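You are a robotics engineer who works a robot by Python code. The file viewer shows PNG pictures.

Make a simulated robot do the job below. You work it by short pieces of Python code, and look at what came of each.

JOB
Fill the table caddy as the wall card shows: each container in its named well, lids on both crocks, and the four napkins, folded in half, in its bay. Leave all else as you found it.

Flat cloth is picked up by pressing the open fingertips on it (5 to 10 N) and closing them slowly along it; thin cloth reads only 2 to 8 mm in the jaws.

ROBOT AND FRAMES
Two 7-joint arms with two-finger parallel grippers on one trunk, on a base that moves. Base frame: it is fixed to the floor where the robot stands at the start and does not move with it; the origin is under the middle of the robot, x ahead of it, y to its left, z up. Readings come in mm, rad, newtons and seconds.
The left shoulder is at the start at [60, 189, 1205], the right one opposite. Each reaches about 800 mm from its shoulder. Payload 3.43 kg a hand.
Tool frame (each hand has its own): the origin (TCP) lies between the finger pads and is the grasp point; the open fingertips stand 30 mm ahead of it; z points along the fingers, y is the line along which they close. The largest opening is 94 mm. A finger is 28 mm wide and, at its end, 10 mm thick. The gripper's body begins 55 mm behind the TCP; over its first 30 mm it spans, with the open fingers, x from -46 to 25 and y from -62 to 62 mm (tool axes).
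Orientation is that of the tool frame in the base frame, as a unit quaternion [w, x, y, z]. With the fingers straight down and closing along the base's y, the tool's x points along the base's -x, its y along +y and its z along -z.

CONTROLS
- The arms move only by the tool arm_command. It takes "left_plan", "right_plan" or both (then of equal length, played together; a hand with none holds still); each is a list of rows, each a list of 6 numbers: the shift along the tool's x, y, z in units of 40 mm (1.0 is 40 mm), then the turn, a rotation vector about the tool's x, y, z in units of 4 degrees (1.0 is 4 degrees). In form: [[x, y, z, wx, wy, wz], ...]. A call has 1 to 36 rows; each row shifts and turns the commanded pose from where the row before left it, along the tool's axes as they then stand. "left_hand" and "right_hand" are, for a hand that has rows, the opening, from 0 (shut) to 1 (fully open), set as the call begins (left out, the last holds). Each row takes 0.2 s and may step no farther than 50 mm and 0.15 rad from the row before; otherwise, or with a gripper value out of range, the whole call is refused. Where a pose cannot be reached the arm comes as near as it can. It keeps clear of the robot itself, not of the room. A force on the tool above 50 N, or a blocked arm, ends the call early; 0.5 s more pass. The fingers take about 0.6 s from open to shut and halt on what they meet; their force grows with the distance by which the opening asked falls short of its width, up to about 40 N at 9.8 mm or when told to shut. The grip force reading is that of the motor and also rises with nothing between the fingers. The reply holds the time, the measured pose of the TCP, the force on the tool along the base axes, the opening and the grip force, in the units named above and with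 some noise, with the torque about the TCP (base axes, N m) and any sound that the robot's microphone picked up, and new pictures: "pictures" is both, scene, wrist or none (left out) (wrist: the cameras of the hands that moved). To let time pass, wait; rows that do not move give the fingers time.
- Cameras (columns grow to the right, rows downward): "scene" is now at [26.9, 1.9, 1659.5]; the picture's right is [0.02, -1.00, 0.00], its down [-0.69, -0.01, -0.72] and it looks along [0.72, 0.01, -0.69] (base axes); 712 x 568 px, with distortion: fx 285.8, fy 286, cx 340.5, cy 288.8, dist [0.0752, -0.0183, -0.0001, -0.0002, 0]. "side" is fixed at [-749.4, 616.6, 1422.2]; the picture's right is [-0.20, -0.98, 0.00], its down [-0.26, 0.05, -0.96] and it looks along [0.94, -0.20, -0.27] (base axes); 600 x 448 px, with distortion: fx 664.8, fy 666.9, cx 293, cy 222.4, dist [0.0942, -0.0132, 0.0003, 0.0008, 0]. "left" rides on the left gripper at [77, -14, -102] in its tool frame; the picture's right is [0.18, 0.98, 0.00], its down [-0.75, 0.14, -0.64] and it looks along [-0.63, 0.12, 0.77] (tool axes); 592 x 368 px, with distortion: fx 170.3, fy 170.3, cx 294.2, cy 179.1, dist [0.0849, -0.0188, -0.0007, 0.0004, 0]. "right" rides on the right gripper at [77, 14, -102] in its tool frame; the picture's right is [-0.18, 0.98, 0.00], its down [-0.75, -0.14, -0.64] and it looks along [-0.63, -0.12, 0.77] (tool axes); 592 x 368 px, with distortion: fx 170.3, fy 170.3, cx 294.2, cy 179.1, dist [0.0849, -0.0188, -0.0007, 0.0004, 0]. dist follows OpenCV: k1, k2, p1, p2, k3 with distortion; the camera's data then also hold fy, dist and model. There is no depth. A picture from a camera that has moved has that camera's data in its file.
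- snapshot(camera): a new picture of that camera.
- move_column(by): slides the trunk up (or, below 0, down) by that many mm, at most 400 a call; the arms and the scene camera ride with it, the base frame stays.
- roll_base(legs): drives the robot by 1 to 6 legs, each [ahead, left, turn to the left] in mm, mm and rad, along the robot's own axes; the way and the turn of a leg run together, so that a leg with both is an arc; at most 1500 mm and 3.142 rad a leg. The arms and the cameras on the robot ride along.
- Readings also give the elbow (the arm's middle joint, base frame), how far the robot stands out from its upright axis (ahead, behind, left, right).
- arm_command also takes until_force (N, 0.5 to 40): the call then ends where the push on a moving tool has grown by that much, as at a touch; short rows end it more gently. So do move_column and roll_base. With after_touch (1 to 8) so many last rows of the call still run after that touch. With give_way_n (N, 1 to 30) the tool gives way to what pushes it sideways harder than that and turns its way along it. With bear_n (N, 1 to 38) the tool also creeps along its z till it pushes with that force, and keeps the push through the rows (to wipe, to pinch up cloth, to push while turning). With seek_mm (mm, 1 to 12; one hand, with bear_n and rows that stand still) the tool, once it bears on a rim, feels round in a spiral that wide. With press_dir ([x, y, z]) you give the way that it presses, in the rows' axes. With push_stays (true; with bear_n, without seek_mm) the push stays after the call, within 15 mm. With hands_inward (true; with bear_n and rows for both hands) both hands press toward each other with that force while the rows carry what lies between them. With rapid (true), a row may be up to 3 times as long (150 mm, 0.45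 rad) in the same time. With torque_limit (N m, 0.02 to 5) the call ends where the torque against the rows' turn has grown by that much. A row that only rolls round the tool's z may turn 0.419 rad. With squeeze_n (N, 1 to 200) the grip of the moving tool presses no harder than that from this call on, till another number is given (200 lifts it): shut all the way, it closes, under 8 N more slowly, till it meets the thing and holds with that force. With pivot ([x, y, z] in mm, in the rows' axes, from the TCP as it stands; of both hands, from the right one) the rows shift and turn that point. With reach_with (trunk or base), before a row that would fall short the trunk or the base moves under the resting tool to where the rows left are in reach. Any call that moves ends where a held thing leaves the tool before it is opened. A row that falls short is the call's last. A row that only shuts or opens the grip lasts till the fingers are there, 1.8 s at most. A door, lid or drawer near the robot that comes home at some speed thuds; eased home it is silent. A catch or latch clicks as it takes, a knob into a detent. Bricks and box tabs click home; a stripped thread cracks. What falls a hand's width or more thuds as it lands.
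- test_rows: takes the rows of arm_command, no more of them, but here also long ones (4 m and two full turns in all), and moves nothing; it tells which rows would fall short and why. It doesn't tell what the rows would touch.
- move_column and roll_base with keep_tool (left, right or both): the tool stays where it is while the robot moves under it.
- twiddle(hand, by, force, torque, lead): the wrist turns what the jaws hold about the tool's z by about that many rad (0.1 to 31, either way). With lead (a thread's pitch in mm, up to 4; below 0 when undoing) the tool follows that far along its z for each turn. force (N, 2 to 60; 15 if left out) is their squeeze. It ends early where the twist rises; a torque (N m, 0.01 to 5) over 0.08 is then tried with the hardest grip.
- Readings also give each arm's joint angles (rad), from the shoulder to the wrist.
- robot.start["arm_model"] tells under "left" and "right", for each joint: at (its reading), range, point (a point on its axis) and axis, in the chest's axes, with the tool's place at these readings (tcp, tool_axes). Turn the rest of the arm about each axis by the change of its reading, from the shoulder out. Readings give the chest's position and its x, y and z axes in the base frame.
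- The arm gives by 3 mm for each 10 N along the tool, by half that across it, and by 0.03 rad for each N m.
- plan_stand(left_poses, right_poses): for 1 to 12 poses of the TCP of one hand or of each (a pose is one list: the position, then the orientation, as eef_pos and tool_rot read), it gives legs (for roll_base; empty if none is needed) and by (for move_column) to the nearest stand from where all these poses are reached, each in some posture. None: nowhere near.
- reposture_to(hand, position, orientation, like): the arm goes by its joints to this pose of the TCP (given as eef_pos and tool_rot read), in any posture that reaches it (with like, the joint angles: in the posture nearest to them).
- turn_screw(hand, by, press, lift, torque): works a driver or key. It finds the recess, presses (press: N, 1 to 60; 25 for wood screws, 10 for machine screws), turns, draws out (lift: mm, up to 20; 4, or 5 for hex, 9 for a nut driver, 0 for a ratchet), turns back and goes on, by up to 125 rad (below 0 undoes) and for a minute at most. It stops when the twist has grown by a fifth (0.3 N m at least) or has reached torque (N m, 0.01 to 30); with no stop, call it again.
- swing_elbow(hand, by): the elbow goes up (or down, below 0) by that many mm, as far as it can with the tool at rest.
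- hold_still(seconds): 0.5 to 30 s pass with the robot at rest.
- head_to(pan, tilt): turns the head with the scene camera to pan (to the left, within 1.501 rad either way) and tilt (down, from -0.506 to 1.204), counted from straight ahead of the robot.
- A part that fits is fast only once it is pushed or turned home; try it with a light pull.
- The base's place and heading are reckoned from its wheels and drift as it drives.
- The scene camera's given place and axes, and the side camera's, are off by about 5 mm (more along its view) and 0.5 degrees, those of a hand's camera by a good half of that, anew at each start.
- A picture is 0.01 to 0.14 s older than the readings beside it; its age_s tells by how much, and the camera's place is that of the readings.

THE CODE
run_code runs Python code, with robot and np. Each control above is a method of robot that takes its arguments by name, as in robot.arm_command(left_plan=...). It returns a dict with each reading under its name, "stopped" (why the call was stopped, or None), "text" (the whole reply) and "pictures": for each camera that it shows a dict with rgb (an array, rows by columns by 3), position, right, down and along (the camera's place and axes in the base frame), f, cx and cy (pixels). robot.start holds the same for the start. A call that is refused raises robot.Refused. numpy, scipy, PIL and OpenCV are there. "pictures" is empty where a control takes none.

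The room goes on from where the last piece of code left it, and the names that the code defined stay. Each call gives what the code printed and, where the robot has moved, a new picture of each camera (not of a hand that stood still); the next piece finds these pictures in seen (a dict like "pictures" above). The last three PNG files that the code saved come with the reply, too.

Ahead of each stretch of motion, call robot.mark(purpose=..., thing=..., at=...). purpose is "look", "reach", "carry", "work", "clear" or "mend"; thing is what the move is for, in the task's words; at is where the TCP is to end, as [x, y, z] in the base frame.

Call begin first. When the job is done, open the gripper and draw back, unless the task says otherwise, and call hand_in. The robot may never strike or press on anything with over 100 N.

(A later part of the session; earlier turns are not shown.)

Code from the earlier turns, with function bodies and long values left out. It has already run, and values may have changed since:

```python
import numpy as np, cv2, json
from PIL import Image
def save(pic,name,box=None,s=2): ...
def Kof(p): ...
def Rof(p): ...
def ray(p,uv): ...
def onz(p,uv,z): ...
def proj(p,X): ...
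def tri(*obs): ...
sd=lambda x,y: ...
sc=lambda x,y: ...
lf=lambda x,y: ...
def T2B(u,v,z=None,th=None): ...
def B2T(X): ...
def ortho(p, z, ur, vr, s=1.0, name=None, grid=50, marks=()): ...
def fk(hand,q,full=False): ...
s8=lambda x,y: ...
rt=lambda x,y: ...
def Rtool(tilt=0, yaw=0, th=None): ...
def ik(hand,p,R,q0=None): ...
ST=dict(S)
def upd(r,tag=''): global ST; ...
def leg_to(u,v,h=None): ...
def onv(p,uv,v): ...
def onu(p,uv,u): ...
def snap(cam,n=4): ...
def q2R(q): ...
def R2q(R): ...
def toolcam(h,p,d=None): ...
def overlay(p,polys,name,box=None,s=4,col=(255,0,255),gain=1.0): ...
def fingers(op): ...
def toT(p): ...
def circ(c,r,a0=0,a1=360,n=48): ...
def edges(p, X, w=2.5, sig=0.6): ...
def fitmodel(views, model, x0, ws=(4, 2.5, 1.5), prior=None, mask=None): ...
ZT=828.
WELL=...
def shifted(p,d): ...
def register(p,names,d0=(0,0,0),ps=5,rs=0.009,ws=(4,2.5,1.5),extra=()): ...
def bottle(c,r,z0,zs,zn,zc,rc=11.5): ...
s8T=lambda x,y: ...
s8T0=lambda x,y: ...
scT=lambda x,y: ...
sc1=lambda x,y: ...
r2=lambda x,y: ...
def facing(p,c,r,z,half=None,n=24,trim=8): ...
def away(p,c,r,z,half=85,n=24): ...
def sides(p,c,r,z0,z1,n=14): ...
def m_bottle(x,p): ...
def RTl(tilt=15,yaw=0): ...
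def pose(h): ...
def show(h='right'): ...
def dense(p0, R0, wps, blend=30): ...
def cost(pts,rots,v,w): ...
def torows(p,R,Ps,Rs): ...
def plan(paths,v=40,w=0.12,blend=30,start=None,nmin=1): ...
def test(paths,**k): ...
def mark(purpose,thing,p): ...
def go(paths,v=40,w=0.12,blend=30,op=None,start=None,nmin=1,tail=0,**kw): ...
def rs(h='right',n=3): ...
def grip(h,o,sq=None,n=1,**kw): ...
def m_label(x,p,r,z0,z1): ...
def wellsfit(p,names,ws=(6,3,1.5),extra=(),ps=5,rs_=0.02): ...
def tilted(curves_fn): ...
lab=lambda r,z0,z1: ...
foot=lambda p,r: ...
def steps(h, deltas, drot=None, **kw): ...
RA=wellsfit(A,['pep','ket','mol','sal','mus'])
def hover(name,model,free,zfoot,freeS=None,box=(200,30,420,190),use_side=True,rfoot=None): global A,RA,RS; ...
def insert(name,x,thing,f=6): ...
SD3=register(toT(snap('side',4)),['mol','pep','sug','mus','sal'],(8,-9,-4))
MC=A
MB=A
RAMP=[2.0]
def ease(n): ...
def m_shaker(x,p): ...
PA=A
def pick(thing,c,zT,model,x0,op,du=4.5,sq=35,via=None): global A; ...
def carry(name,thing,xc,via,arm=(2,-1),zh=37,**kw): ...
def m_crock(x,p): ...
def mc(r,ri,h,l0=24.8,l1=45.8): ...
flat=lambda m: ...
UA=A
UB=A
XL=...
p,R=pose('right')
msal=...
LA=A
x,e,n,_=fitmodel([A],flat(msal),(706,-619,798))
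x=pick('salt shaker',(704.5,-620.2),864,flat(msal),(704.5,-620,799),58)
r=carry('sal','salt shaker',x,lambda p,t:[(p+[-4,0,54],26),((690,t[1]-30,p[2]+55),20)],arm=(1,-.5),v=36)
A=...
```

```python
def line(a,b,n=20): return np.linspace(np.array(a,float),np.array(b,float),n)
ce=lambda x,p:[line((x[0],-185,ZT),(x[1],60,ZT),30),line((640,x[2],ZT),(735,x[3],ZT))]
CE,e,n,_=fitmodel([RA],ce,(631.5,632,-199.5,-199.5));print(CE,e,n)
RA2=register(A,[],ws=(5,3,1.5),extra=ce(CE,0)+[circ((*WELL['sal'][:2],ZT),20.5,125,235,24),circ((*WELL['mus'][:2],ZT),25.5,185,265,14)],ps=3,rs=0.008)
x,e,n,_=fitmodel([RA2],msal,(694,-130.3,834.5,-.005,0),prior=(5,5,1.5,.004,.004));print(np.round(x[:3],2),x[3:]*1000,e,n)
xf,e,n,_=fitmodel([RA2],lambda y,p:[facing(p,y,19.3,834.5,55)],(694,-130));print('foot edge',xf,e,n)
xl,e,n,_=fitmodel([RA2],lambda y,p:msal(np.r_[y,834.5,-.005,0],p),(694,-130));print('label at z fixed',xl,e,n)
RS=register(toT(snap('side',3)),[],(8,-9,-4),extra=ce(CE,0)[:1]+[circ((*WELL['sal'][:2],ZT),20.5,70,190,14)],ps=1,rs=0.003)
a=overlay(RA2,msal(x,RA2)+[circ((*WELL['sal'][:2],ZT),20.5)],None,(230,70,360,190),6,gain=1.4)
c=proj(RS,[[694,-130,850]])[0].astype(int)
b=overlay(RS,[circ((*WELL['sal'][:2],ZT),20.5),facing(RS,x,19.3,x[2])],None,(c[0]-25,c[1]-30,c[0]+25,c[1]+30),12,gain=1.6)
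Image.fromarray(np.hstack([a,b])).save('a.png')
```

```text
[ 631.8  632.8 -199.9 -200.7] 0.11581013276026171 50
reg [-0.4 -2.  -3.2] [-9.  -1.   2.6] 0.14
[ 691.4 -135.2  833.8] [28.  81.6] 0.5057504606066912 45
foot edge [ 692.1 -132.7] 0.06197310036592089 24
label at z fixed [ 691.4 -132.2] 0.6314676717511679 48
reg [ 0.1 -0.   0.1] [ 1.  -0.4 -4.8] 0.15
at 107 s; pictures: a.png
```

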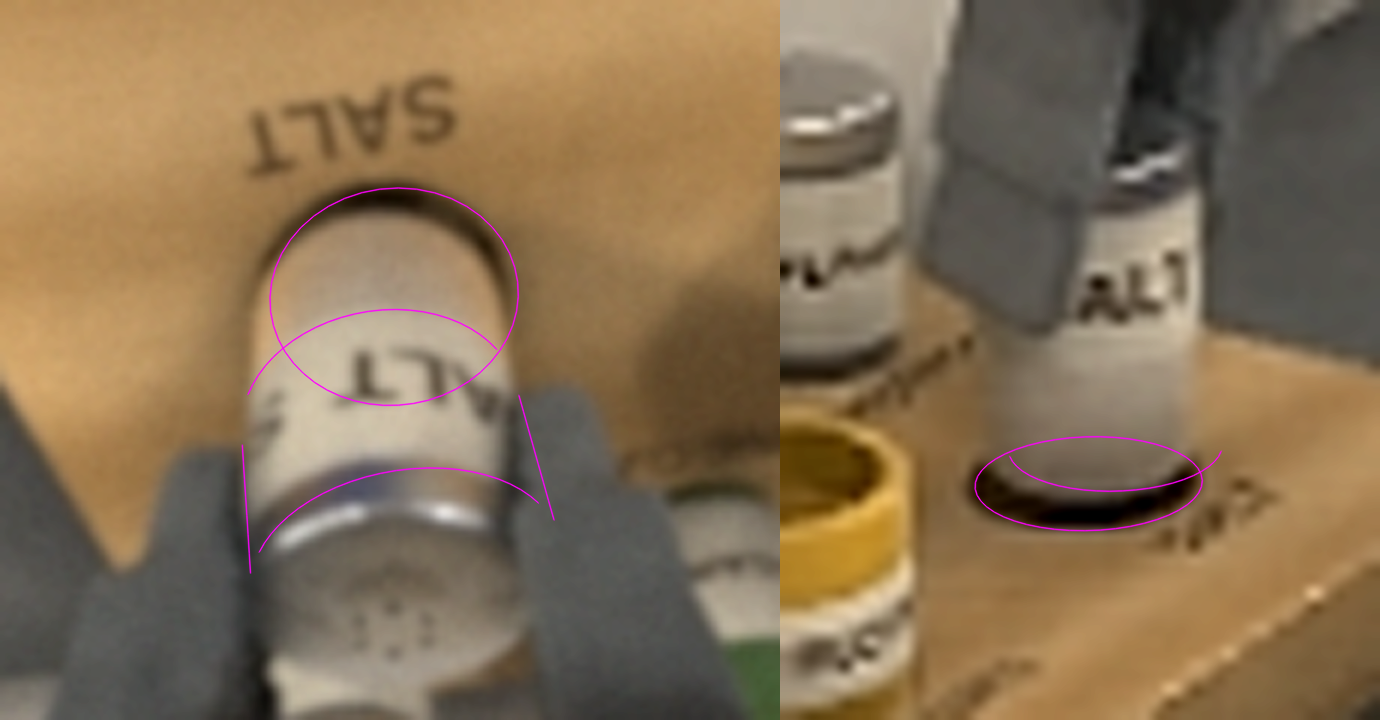

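```python
RA3=shifted(A,np.array([-2.5,-1,0.3,0.002,-0.007,0.004]))
xw,e,n,_=fitmodel([RA3],lambda y,p:[facing(p,y,20.5,ZT,52)],(694,-130.3),ws=(2,1.5,1));print('well',xw,e,n)
for z in(834,835.5):
    xf,e,n,_=fitmodel([RA3],lambda y,p:[facing(p,y,19.4,z,55)],(693,-131),ws=(2,1.5,1));print('foot',z,xf,e,n,'to go',xw-xf)
overlay(RA3,[circ((*xw,ZT),20.5),facing(RA3,xf,19.4,835.5)],'a.png',(255,85,335,145),14,gain=1.4);
```

```text
well [ 693.8 -129.5] 0.16582037696542978 24
foot 834 [ 693.5 -130.5] 0.10718273605475433 24 to go [0.3 1. ]
foot 835.5 [ 692.6 -130.4] 0.11980099380072556 24 to go [1.2 0.9]
at 107 s; pictures: a.png
```

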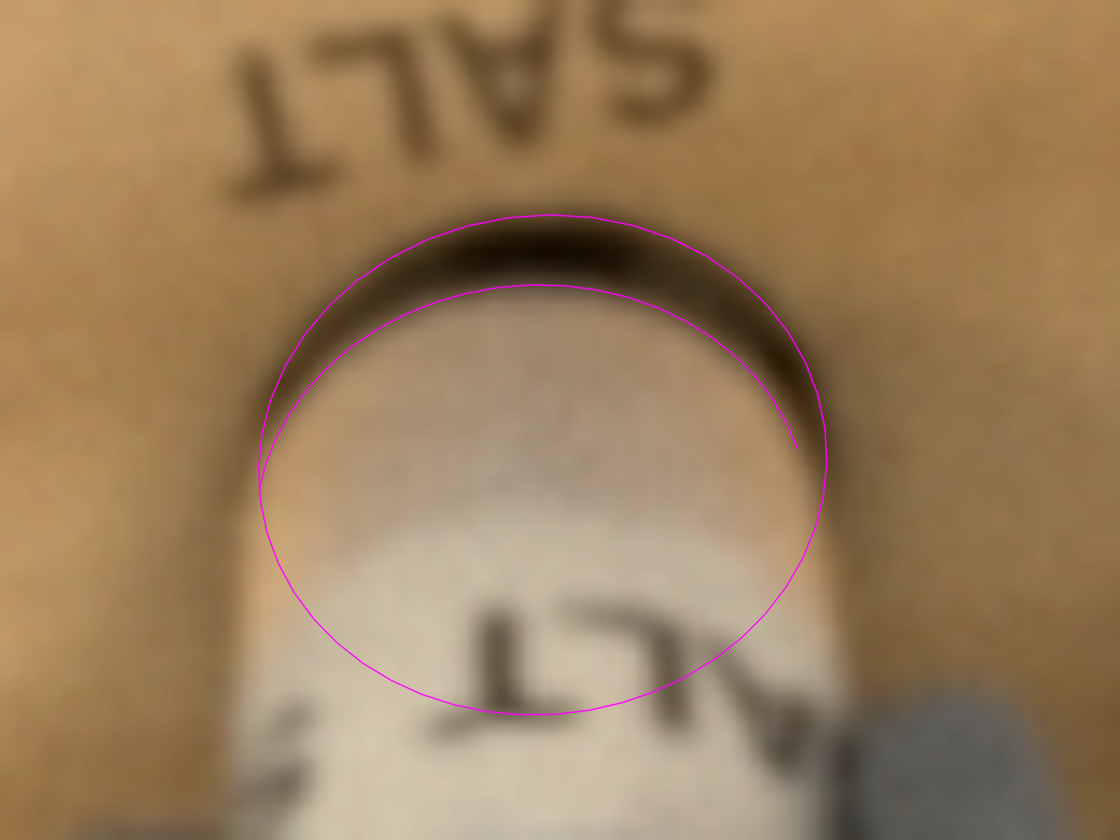

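```python
insert('sal',np.array([694-0.9,-130.3-1.0,834.5]),'salt shaker',5)
def m_lid(x,p):
    u,v,rd,zd,rk,zk=x
    return [circ((u,v,zd),rd,n=40),circ((u,v,zk),rk,n=20)]
print(onz(UA,(60+1122/3.4,20+206/3.4),808),onz(UA,(60+1137/3.4,20+258/3.4),824),onz(UA,(60+517/3.4,20+433/3.4),808),onz(UA,(60+508/3.4,20+472/3.4),824))
BL,e,n,_=fitmodel([UA,UB,MB,MC,LA],m_lid,(748,-395,27,808,7.5,824),ws=(5,3,2,1.5));print('blue',BL,e,n)
YL,e,n,_=fitmodel([UA,UB],m_lid,(780,-592,24,808,7,824),ws=(5,3,2,1.5));print('yellow',YL,e,n)
def crop(P_,c,cur,h=45,s=5,g=1.7):
    c=proj(P_,[c])[0].astype(int);c=np.clip(c,h,[P_['rgb'].shape[1]-h,P_['rgb'].shape[0]-h]);return overlay(P_,cur,None,(c[0]-h,c[1]-h,c[0]+h,c[1]+h),s,gain=g)
Image.fromarray(np.vstack([np.hstack([crop(P_,(*BL[:2],812),m_lid(BL,P_)) for P_ in(UA,UB,MB)]),np.hstack([crop(P_,(*YL[:2],812),m_lid(YL,P_)) for P_ in(UA,UB)]+[crop(SD3,(*BL[:2],812),[],15,15)])])).save('a.png')
```

```text
stopped: stopped in row 11 (right hand): the force on the tool changed by as much as was asked; the commanded pose now lies on the row's line, as far along as the tool got
["stopped in row 11 (right hand): the force on the tool changed by as much as was asked; the commanded pose now lies on the row's line, as far along as the tool got"]
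right T [ 690.3 -128.9  874.7] tilt u/v [14.9 -0. ] yaw 0.0 F [ 0.6  0.3 -0.5] op 38.7 gf 31.3 t 110.2
   moved [  0.9   1.2 -23.6]
foot now [ 694.  -130.1  810.9]
[ 729.5 -394.4  808. ] [ 735.1 -394.4  824. ] [ 767.7 -599.1  808. ] [ 771.3 -601.   824. ]
blue [ 749.7 -393.1   26.3  809.     3.   818.6] 0.5928722907741597 100
yellow [ 797.3 -604.9   23.6  794.4    0.3  805.4] 0.1884330088457295 88
at 110 s; pictures: scene, right, side, a.png
```

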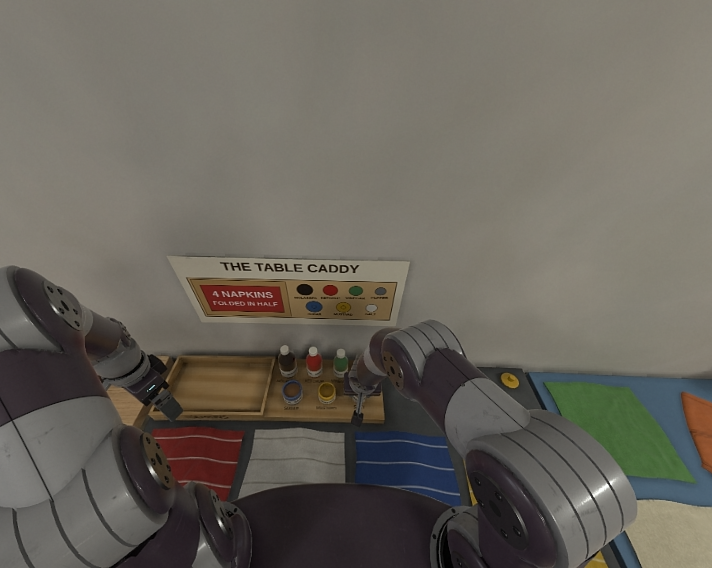

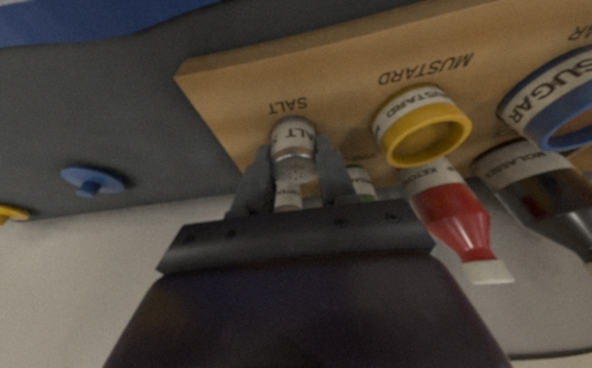

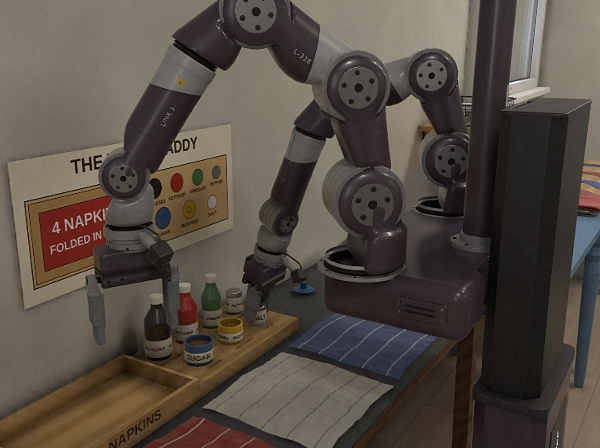

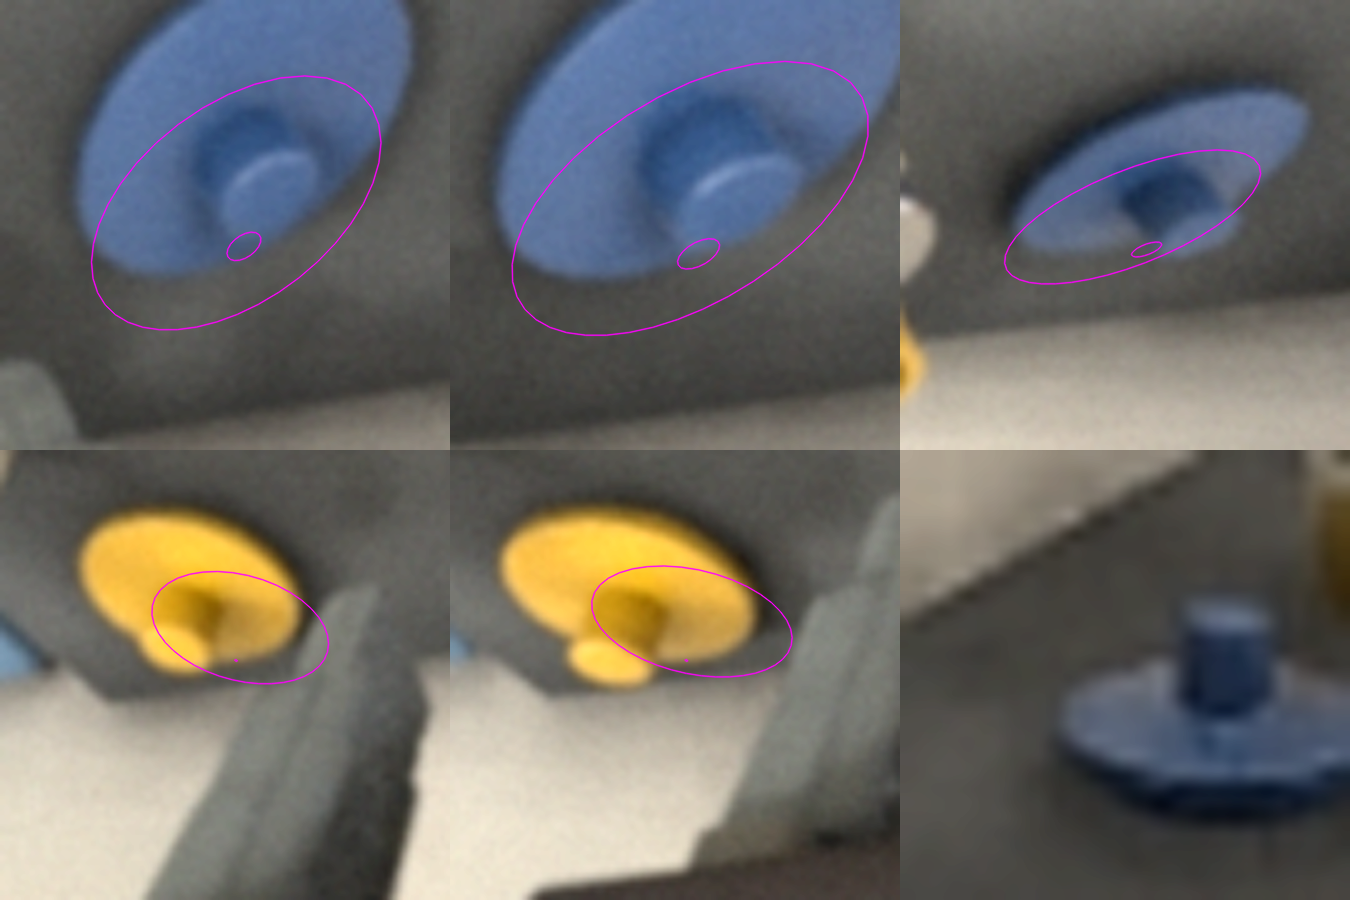

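```python
BL,e,n,_=fitmodel([UA,UB,MB,MC,LA],m_lid,(730,-394.4,28,808,8,828),ws=(4,3,2,1.5));print('blue',BL,e,n)
YL,e,n,_=fitmodel([UA,UB,PA],m_lid,(768,-599,25,808,8,827),ws=(4,3,2,1.5),prior=(5,5,1,1,1,3));print('yellow',YL,e,n)
Image.fromarray(np.vstack([np.hstack([crop(P_,(*BL[:2],812),m_lid(BL,P_)) for P_ in(UA,UB,MB)]),np.hstack([crop(P_,(*YL[:2],812),m_lid(YL,P_)) for P_ in(UA,UB)]+[crop(SD3,(*BL[:2],812),[],15,15,2.2)])])).save('a.png')
```

```text
blue [ 733.4 -396.1   27.9  808.3    7.8  826.9] 0.36755445208005116 290
yellow [ 769.9 -600.    24.8  807.8    7.6  826.4] 0.1397370809338102 156
at 110 s; pictures: a.png
```

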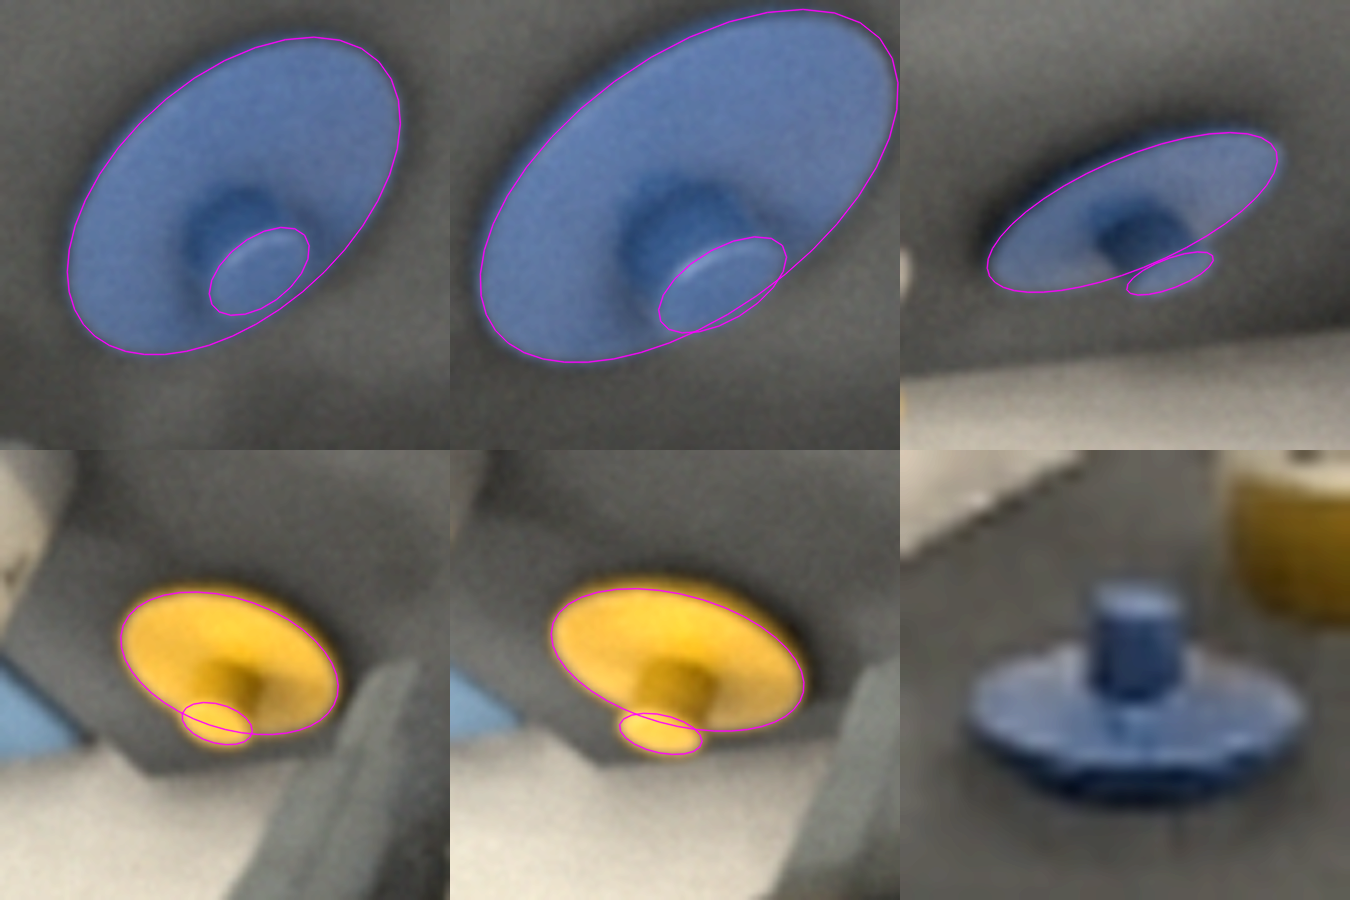

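```python
RAMP[0]=2.5
for q in([((767.7,-600,843),RTl(5))],[((692,64,905),RTl(5))]): test({'right':q})
mark('clear','salt shaker',(685,-130,922))
grip('right',54)
p,R=pose('right')
mark('reach','sugar crock lid',(731.5,-396,843))
go({'right':[(p+[-6,0,48],RTl(15),20),((690,-230,925),None,50),((729,-396,905),RTl(5),25),((730,-396,872),RTl(5))]},v=42)
mlid=lambda rd:tilted(lambda q,x:[circ((0,0,9.3),rd,n=40),circ((0,0,27.8),7.8,n=20)])
A=rs();x,e,n,_=fitmodel([A],flat(mlid(27.9)),(733.4,-396,799));print(x,e,n)
overlay(A,flat(mlid(27.9))(x,A),'a.png',(160,20,592,220),3,gain=1.5);
```

```text
14 rows: every row is in reach
7 rows: every row is in reach
right T [ 690.1 -129.2  874.8] tilt u/v [14.8 -0.1] yaw -0.0 F [ 0.4 -0.1  0. ] op 53.8 gf 0.0 t 110.7
["right joints allow a turn about the tool's z of: [3.491, -2.618]"]
right T [ 730.1 -396.2  872.4] tilt u/v [5.1 0.1] yaw 0.3 F [ 0.4 -0.   0.1] op 53.8 gf 0.0 t 113.7
   err [ 0.1 -0.2  0.4] [ 1. -2.  5.]
[ 734.  -397.2  798.2] 0.11937805606150337 56
at 114 s; pictures: scene, right, side, a.png
```

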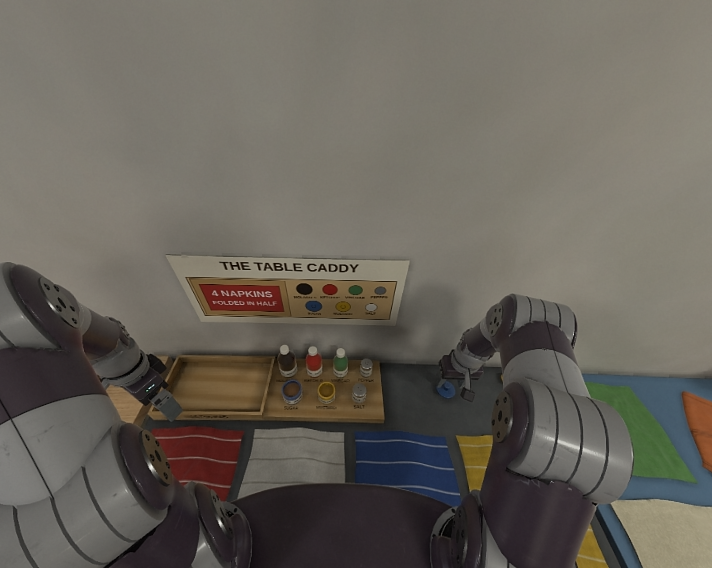

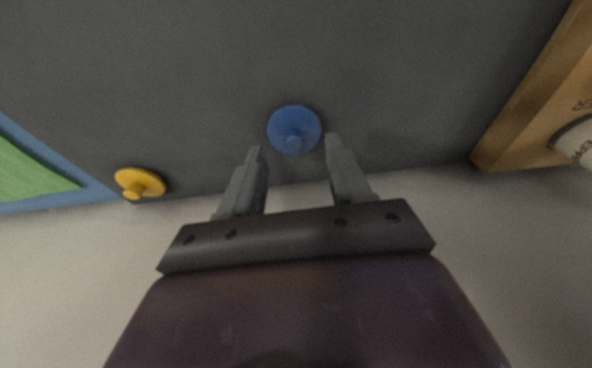

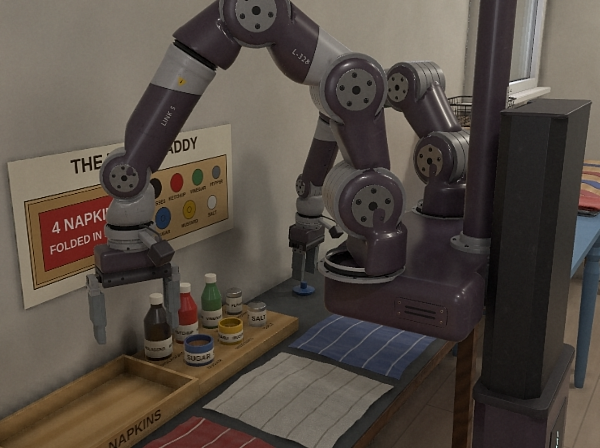

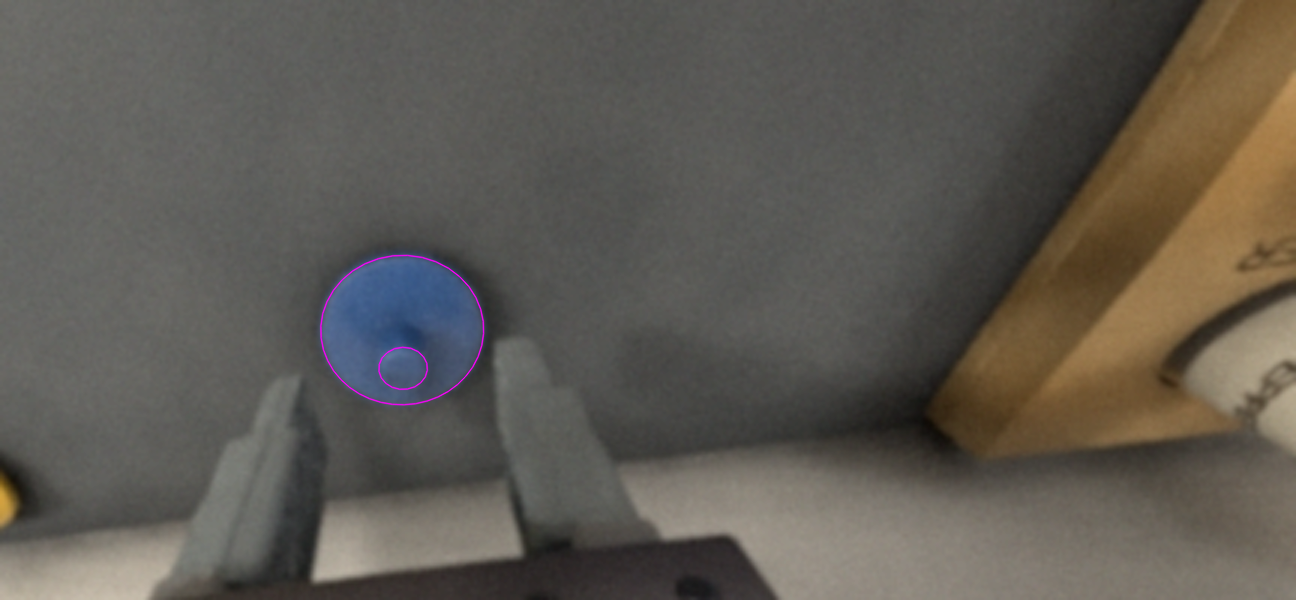

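```python
def picklid(thing,c,rd):
    global A
    g=np.array([c[0]-2,c[1],843.0]);mark('reach',thing,g)
    go({'right':[(g,RTl(5))]},v=8,op={'right':32},until_force=5)
    grip('right',0,30)
    m=tilted(lambda q,x:[facing(q,(0,0),rd,9.3,70)])
    A=rs();x,e,n,_=fitmodel([A],lambda y,p:m(np.r_[y,c[2],0,0],p),c[:2]);print('in hand',x,round(e,2),n)
    overlay(A,m(np.r_[x,c[2],0,0],A),'b.png',(230,80,360,220),6,gain=1.5);return x
xl=picklid('sugar crock lid',(734,-397.2,798.4),27.9);LG=A;pL=pose('right')[0]
assert 12<ST['right_opening']<18
p,Rg=pose('right');o=xl-p[:2];tgt=np.array([694.5+3-o[0],63.8+.5-o[1],p[2]+76])
mark('carry','lid to the sugar crock',tgt-[0,0,14])
go({'right':[(p+[-5,0,75],Rg,35),((690,-220,p[2]+96),Rg,50),(tgt+[0,0,20],Rg,15),(tgt,Rg)]},v=38,tail=1)
A=rs();save(A,'a.png',(130,0,460,220),4)
```

```text
["right joints allow a turn about the tool's z of: [3.491, -2.618]"]
right T [ 731.4 -397.3  842.4] tilt u/v [4.9 0. ] yaw 0.0 F [ 0.2 -0.1  0. ] op 32.3 gf 0.1 t 115.5
   err [-0.6 -0.1 -0.6] [0. 2. 0.]
right T [ 731.7 -396.9  842.8] tilt u/v [ 5.  -0.2] yaw -0.4 F [ 0.4 -0.   0. ] op 14.4 gf 28.1 t 116.7
in hand [ 734.4 -397.8] 0.13 24
["right joints allow a turn about the tool's z of: [2.094, -3.84]"]
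right T [694.   64.8 919.6] tilt u/v [5.2 0.1] yaw -0.5 F [0.2 0.2 0. ] op 14.4 gf 27.4 t 120.4
   err [-0.7 -0.3  0.8] [ 6. -2. -2.]
at 120 s; pictures: scene, right, side, b.png, a.png
```

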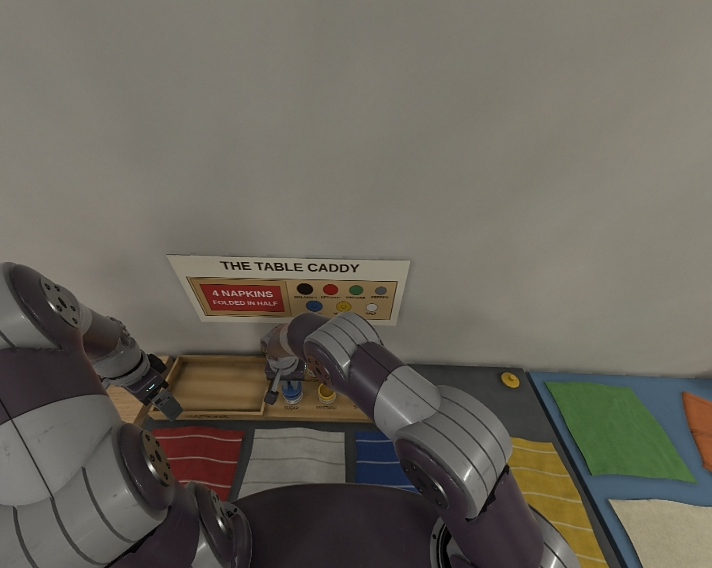

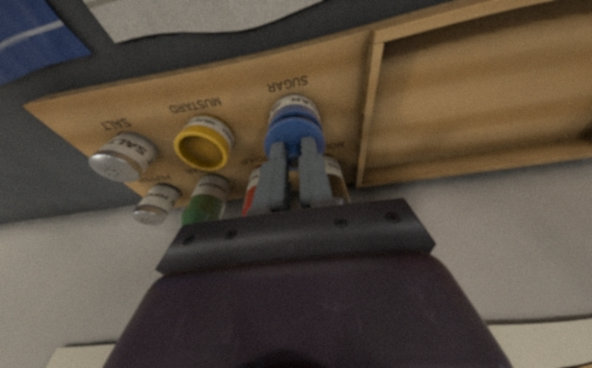

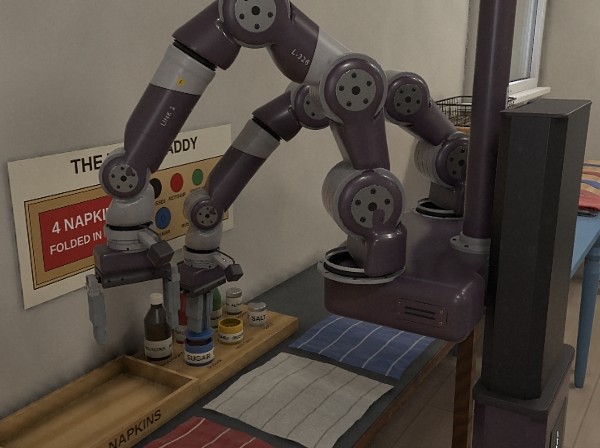

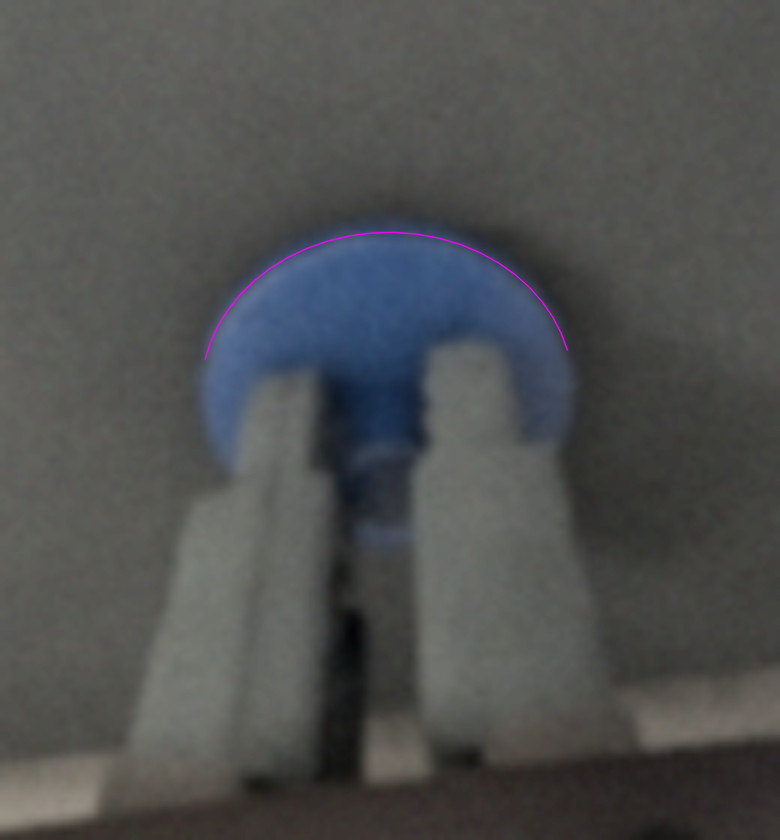

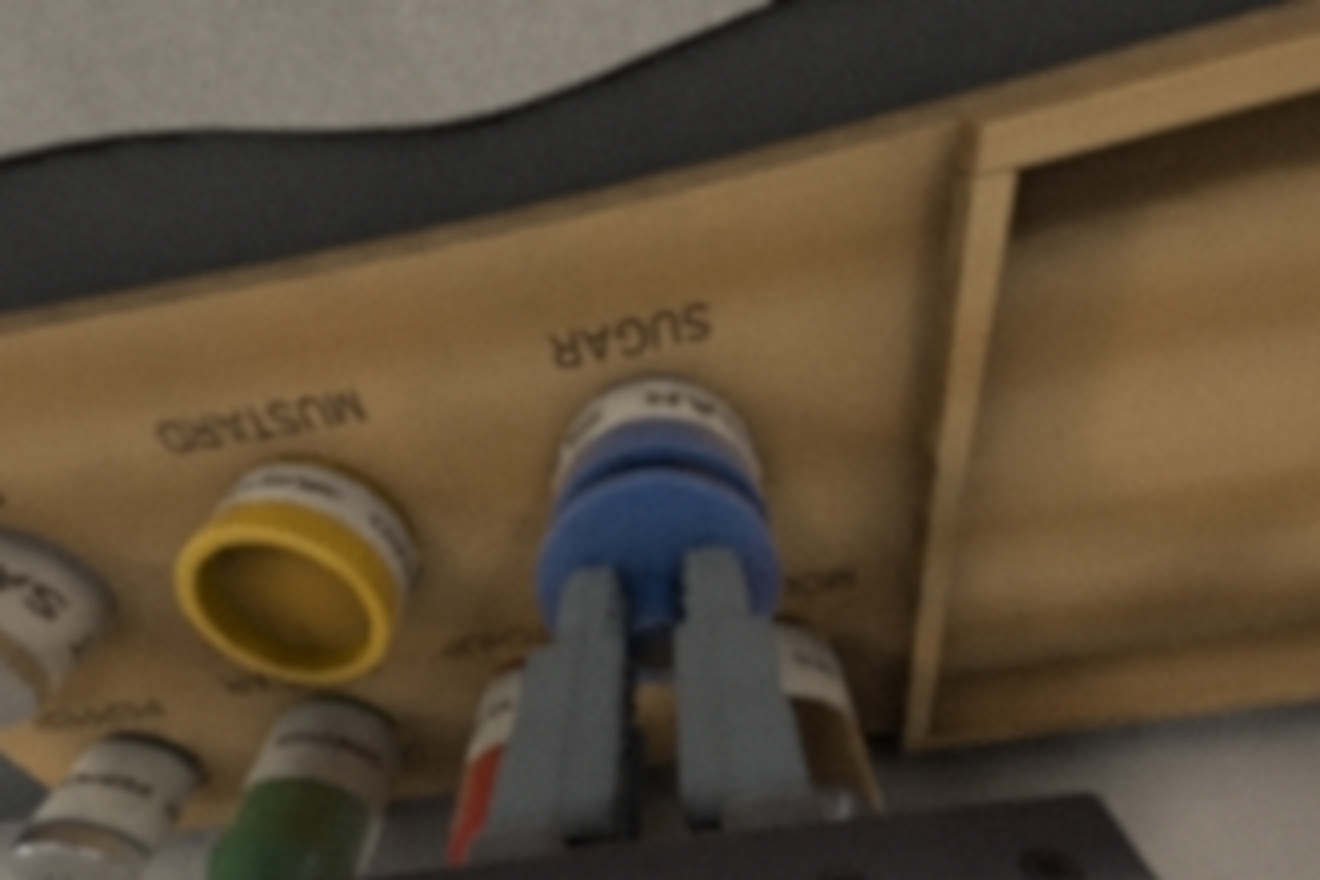

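```python
def lidfit(name,r,ri,h,l1,rd,zl):
    w=WELL[name]
    mcr=lambda y,p:[facing(p,y,r,808.6+24.8,60),facing(p,y,r,808.6+l1,55)]
    xc,e,n,_=fitmodel([A],mcr,(w[0]+3,w[1]+1),ws=(3,2,1.5));print('crock',xc,round(e,2),n)
    xc3,e,n,_=fitmodel([A],lambda y,p:[facing(p,y,r,y[2]+24.8,60),facing(p,y,r,y[2]+l1,55)],(*xc,808.6),ws=(2,1.5));print('crock z free',xc3,round(e,2),n)
    ml=lambda y,p:[facing(p,y,rd,zl+9.3,100,36)]
    p,_=pose('right')
    xd,e,n,_=fitmodel([A],ml,p[:2]+o,ws=(1.5,1.2,1));print('lid',xd,'expected',p[:2]+o,round(e,2),n)
    print('to go',xc-xd,'or',xc-p[:2]-o)
    a=overlay(A,mcr(xc,A)+ml(xd,A)+[facing(A,xc,ri,808.6+h,50)],None,(245,80,345,170),8,gain=1.9)
    Sd=shifted(toT(snap('side',4)),np.array([7.8,-9.1,-4,.0014,.0006,-.0065]))
    c=proj(Sd,[[w[0],w[1],862]])[0].astype(int)
    b=overlay(Sd,[circ((w[0],w[1],808.6+h),r),facing(Sd,w,r,808.6+l1)]+[facing(Sd,np.array(w[:2])+xd-xc,rd,zl+8,100)],None,(c[0]-22,c[1]-22,c[0]+22,c[1]+23),16,gain=2)
    Image.fromarray(np.hstack([a,b])).save('a.png');return xc,xd
zl=798.4+pose('right')[0][2]-pL[2];print(zl)
xc,xd=lidfit('sug',28.3,23.2,58.8,45.8,27.9,zl)
```

```text
875.2
crock [698.3  64.7] 0.22 43
crock z free [696.2  64.8 814.4] 0.18 46
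lid [696.1  64.5] expected [696.8  64. ] 0.22 32
to go [2.3 0.2] or [1.6 0.7]
at 120 s; pictures: a.png
```

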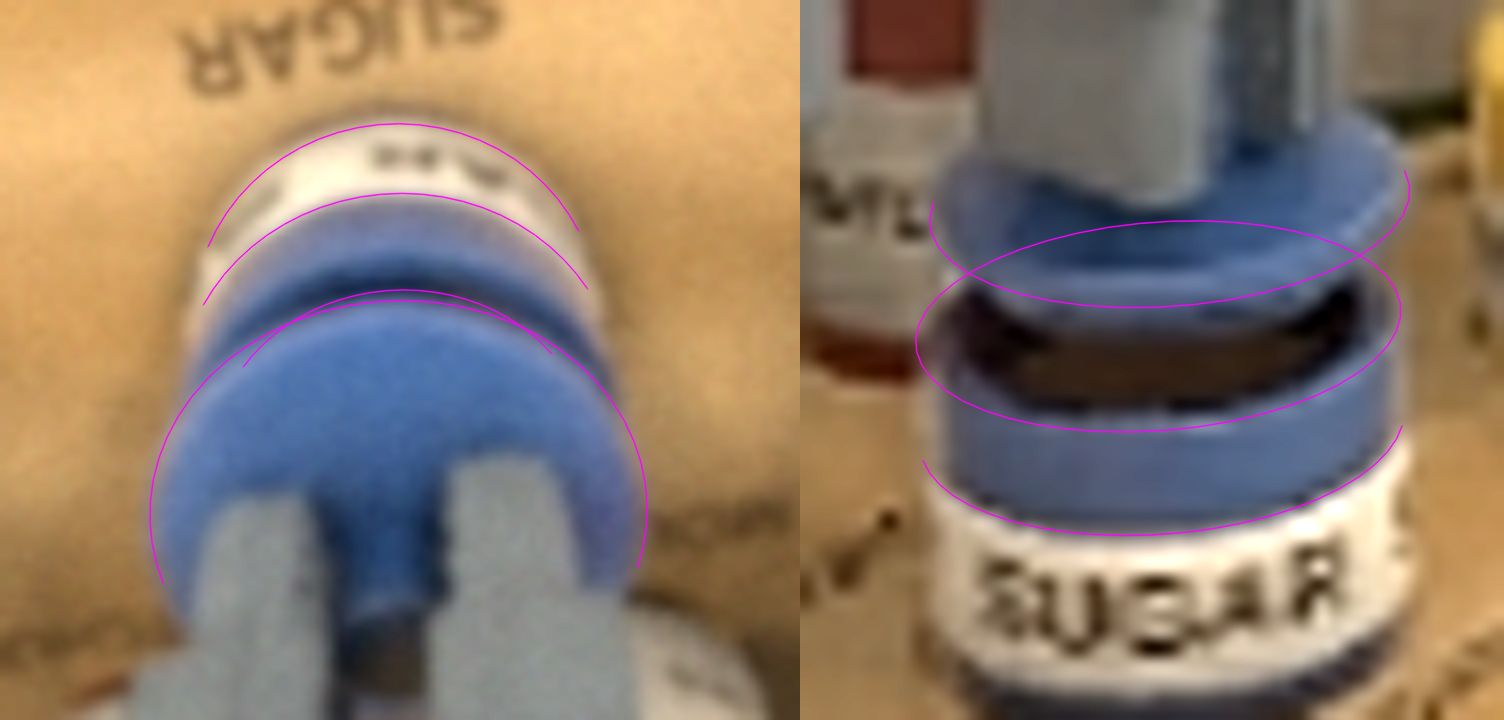

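```python
p=pose('right')[0];mark('carry','lid onto the sugar crock',p+[1.2,.4,-14])
steps('right',[(.8,.3,-2),(.4,.1,-2)]+[(0,0,-2)]*8,until_force=7)
print('plug bottom',798.4+pose('right')[0][2]-pL[2])
A=rs();Sd=toT(snap('side',4));c=proj(Sd,[[688,72,868]])[0].astype(int)
Image.fromarray(np.hstack([overlay(A,[],None,(245,90,345,180),8,gain=1.9),overlay(Sd,[],None,(c[0]-22,c[1]-22,c[0]+22,c[1]+23),16,gain=2)])).save('a.png')
```

```text
stopped: stopped in row 10 (right hand): the force on the tool changed by as much as was asked; the commanded pose now lies on the row's line, as far along as the tool got
["stopped in row 10 (right hand): the force on the tool changed by as much as was asked; the commanded pose now lies on the row's line, as far along as the tool got"]
right T [695.7  65.4 904.9] tilt u/v [ 5.2 -0. ] yaw -0.5 F [0.5 0.2 0.4] op 14.4 gf 27.2 t 123.0
   moved [  1.6   0.6 -14.7]
plug bottom 860.5
at 123 s; pictures: scene, right, side, a.png
```

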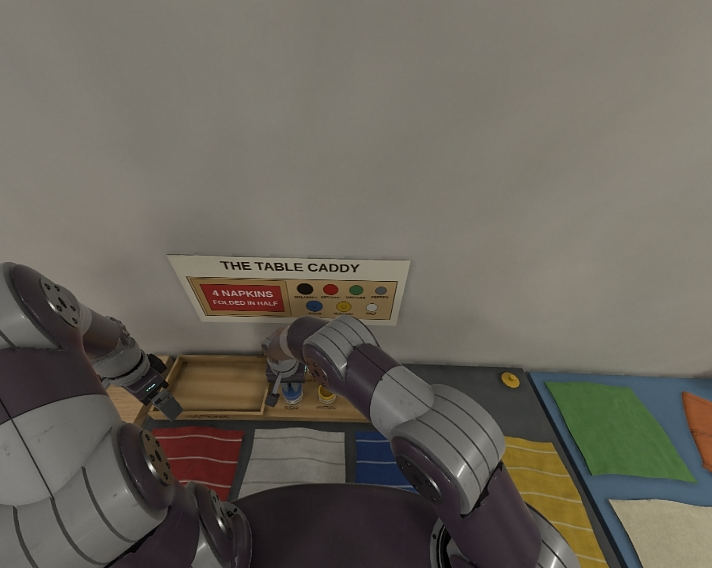

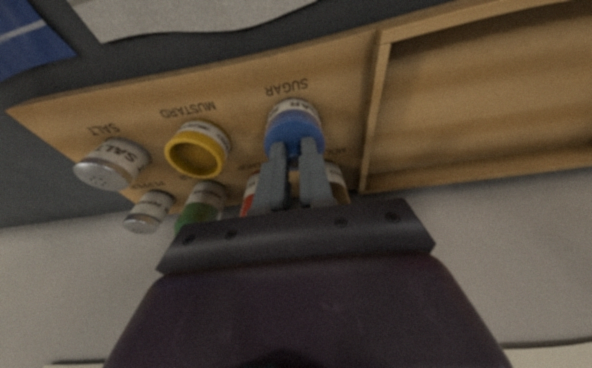

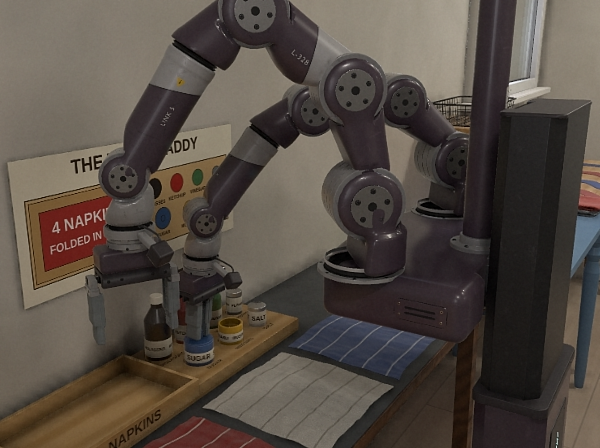

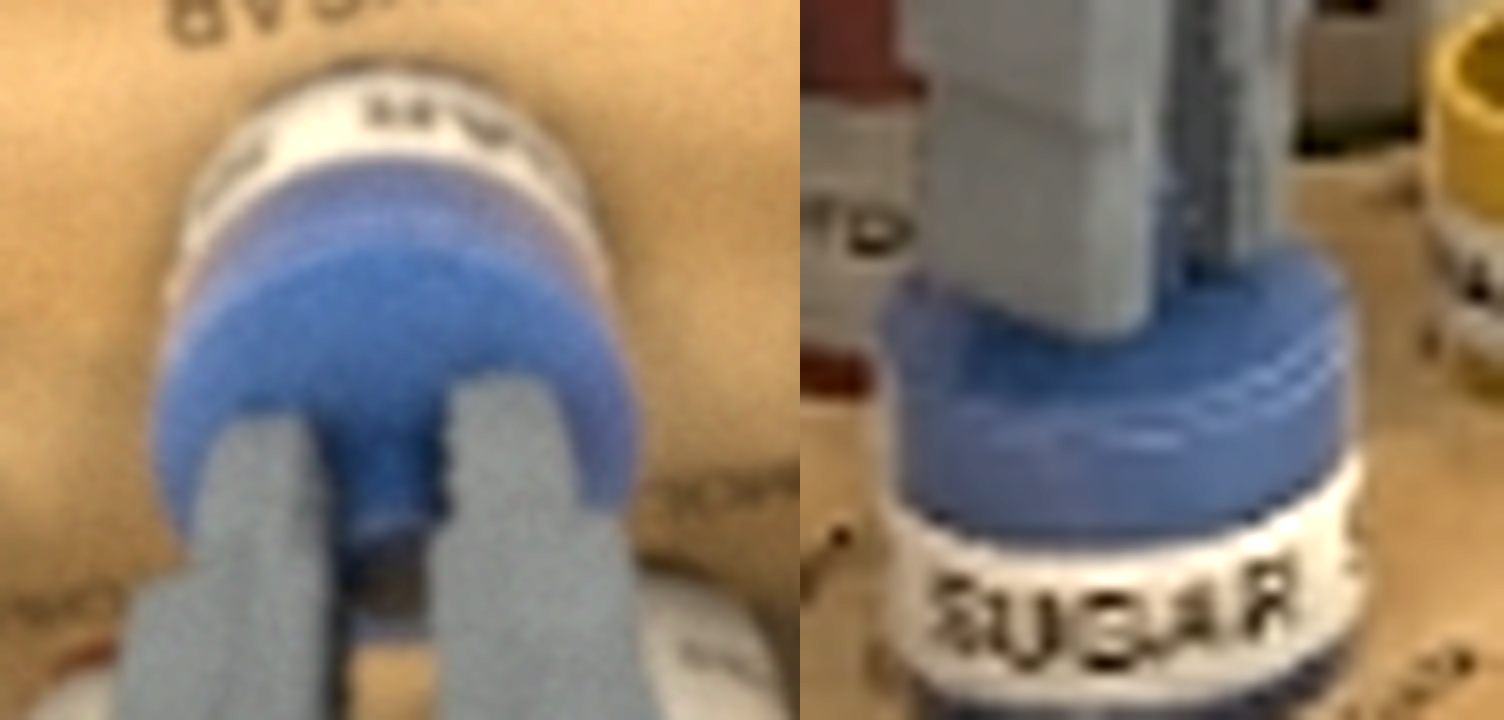

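```python
mark('clear','sugar crock lid',(690,64,935))
grip('right',34)
p,R=pose('right')
mark('reach','mustard crock lid',(768,-600,843))
go({'right':[(p+[-5,0,32],RTl(5),15),((690,-240,935),None,70),((765,-600,905),RTl(5),25),((766,-600,872),RTl(5))]},v=46)
A=rs();x,e,n,_=fitmodel([A],flat(mlid(24.8)),(770,-600,798.5));print(x,e,n)
overlay(A,flat(mlid(24.8))(x,A),'a.png',(160,20,460,220),4,gain=1.5);
```

```text
right T [695.4  65.3 904.9] tilt u/v [ 5.2 -0. ] yaw -0.5 F [ 0.2  0.1 -0.1] op 34.6 gf 0.0 t 123.6
["right joints allow a turn about the tool's z of: [3.665, -2.269]"]
right T [ 767.5 -600.1  871.9] tilt u/v [ 4.8 -0.1] yaw 0.1 F [0.3 0.1 0. ] op 34.6 gf 0.0 t 128.3
   err [ 1.5 -0.1 -0.1] [-1.  3.  2.]
[ 770.1 -603.8  798.9] 0.14815083252602684 54
at 128 s; pictures: scene, right, side, a.png
```

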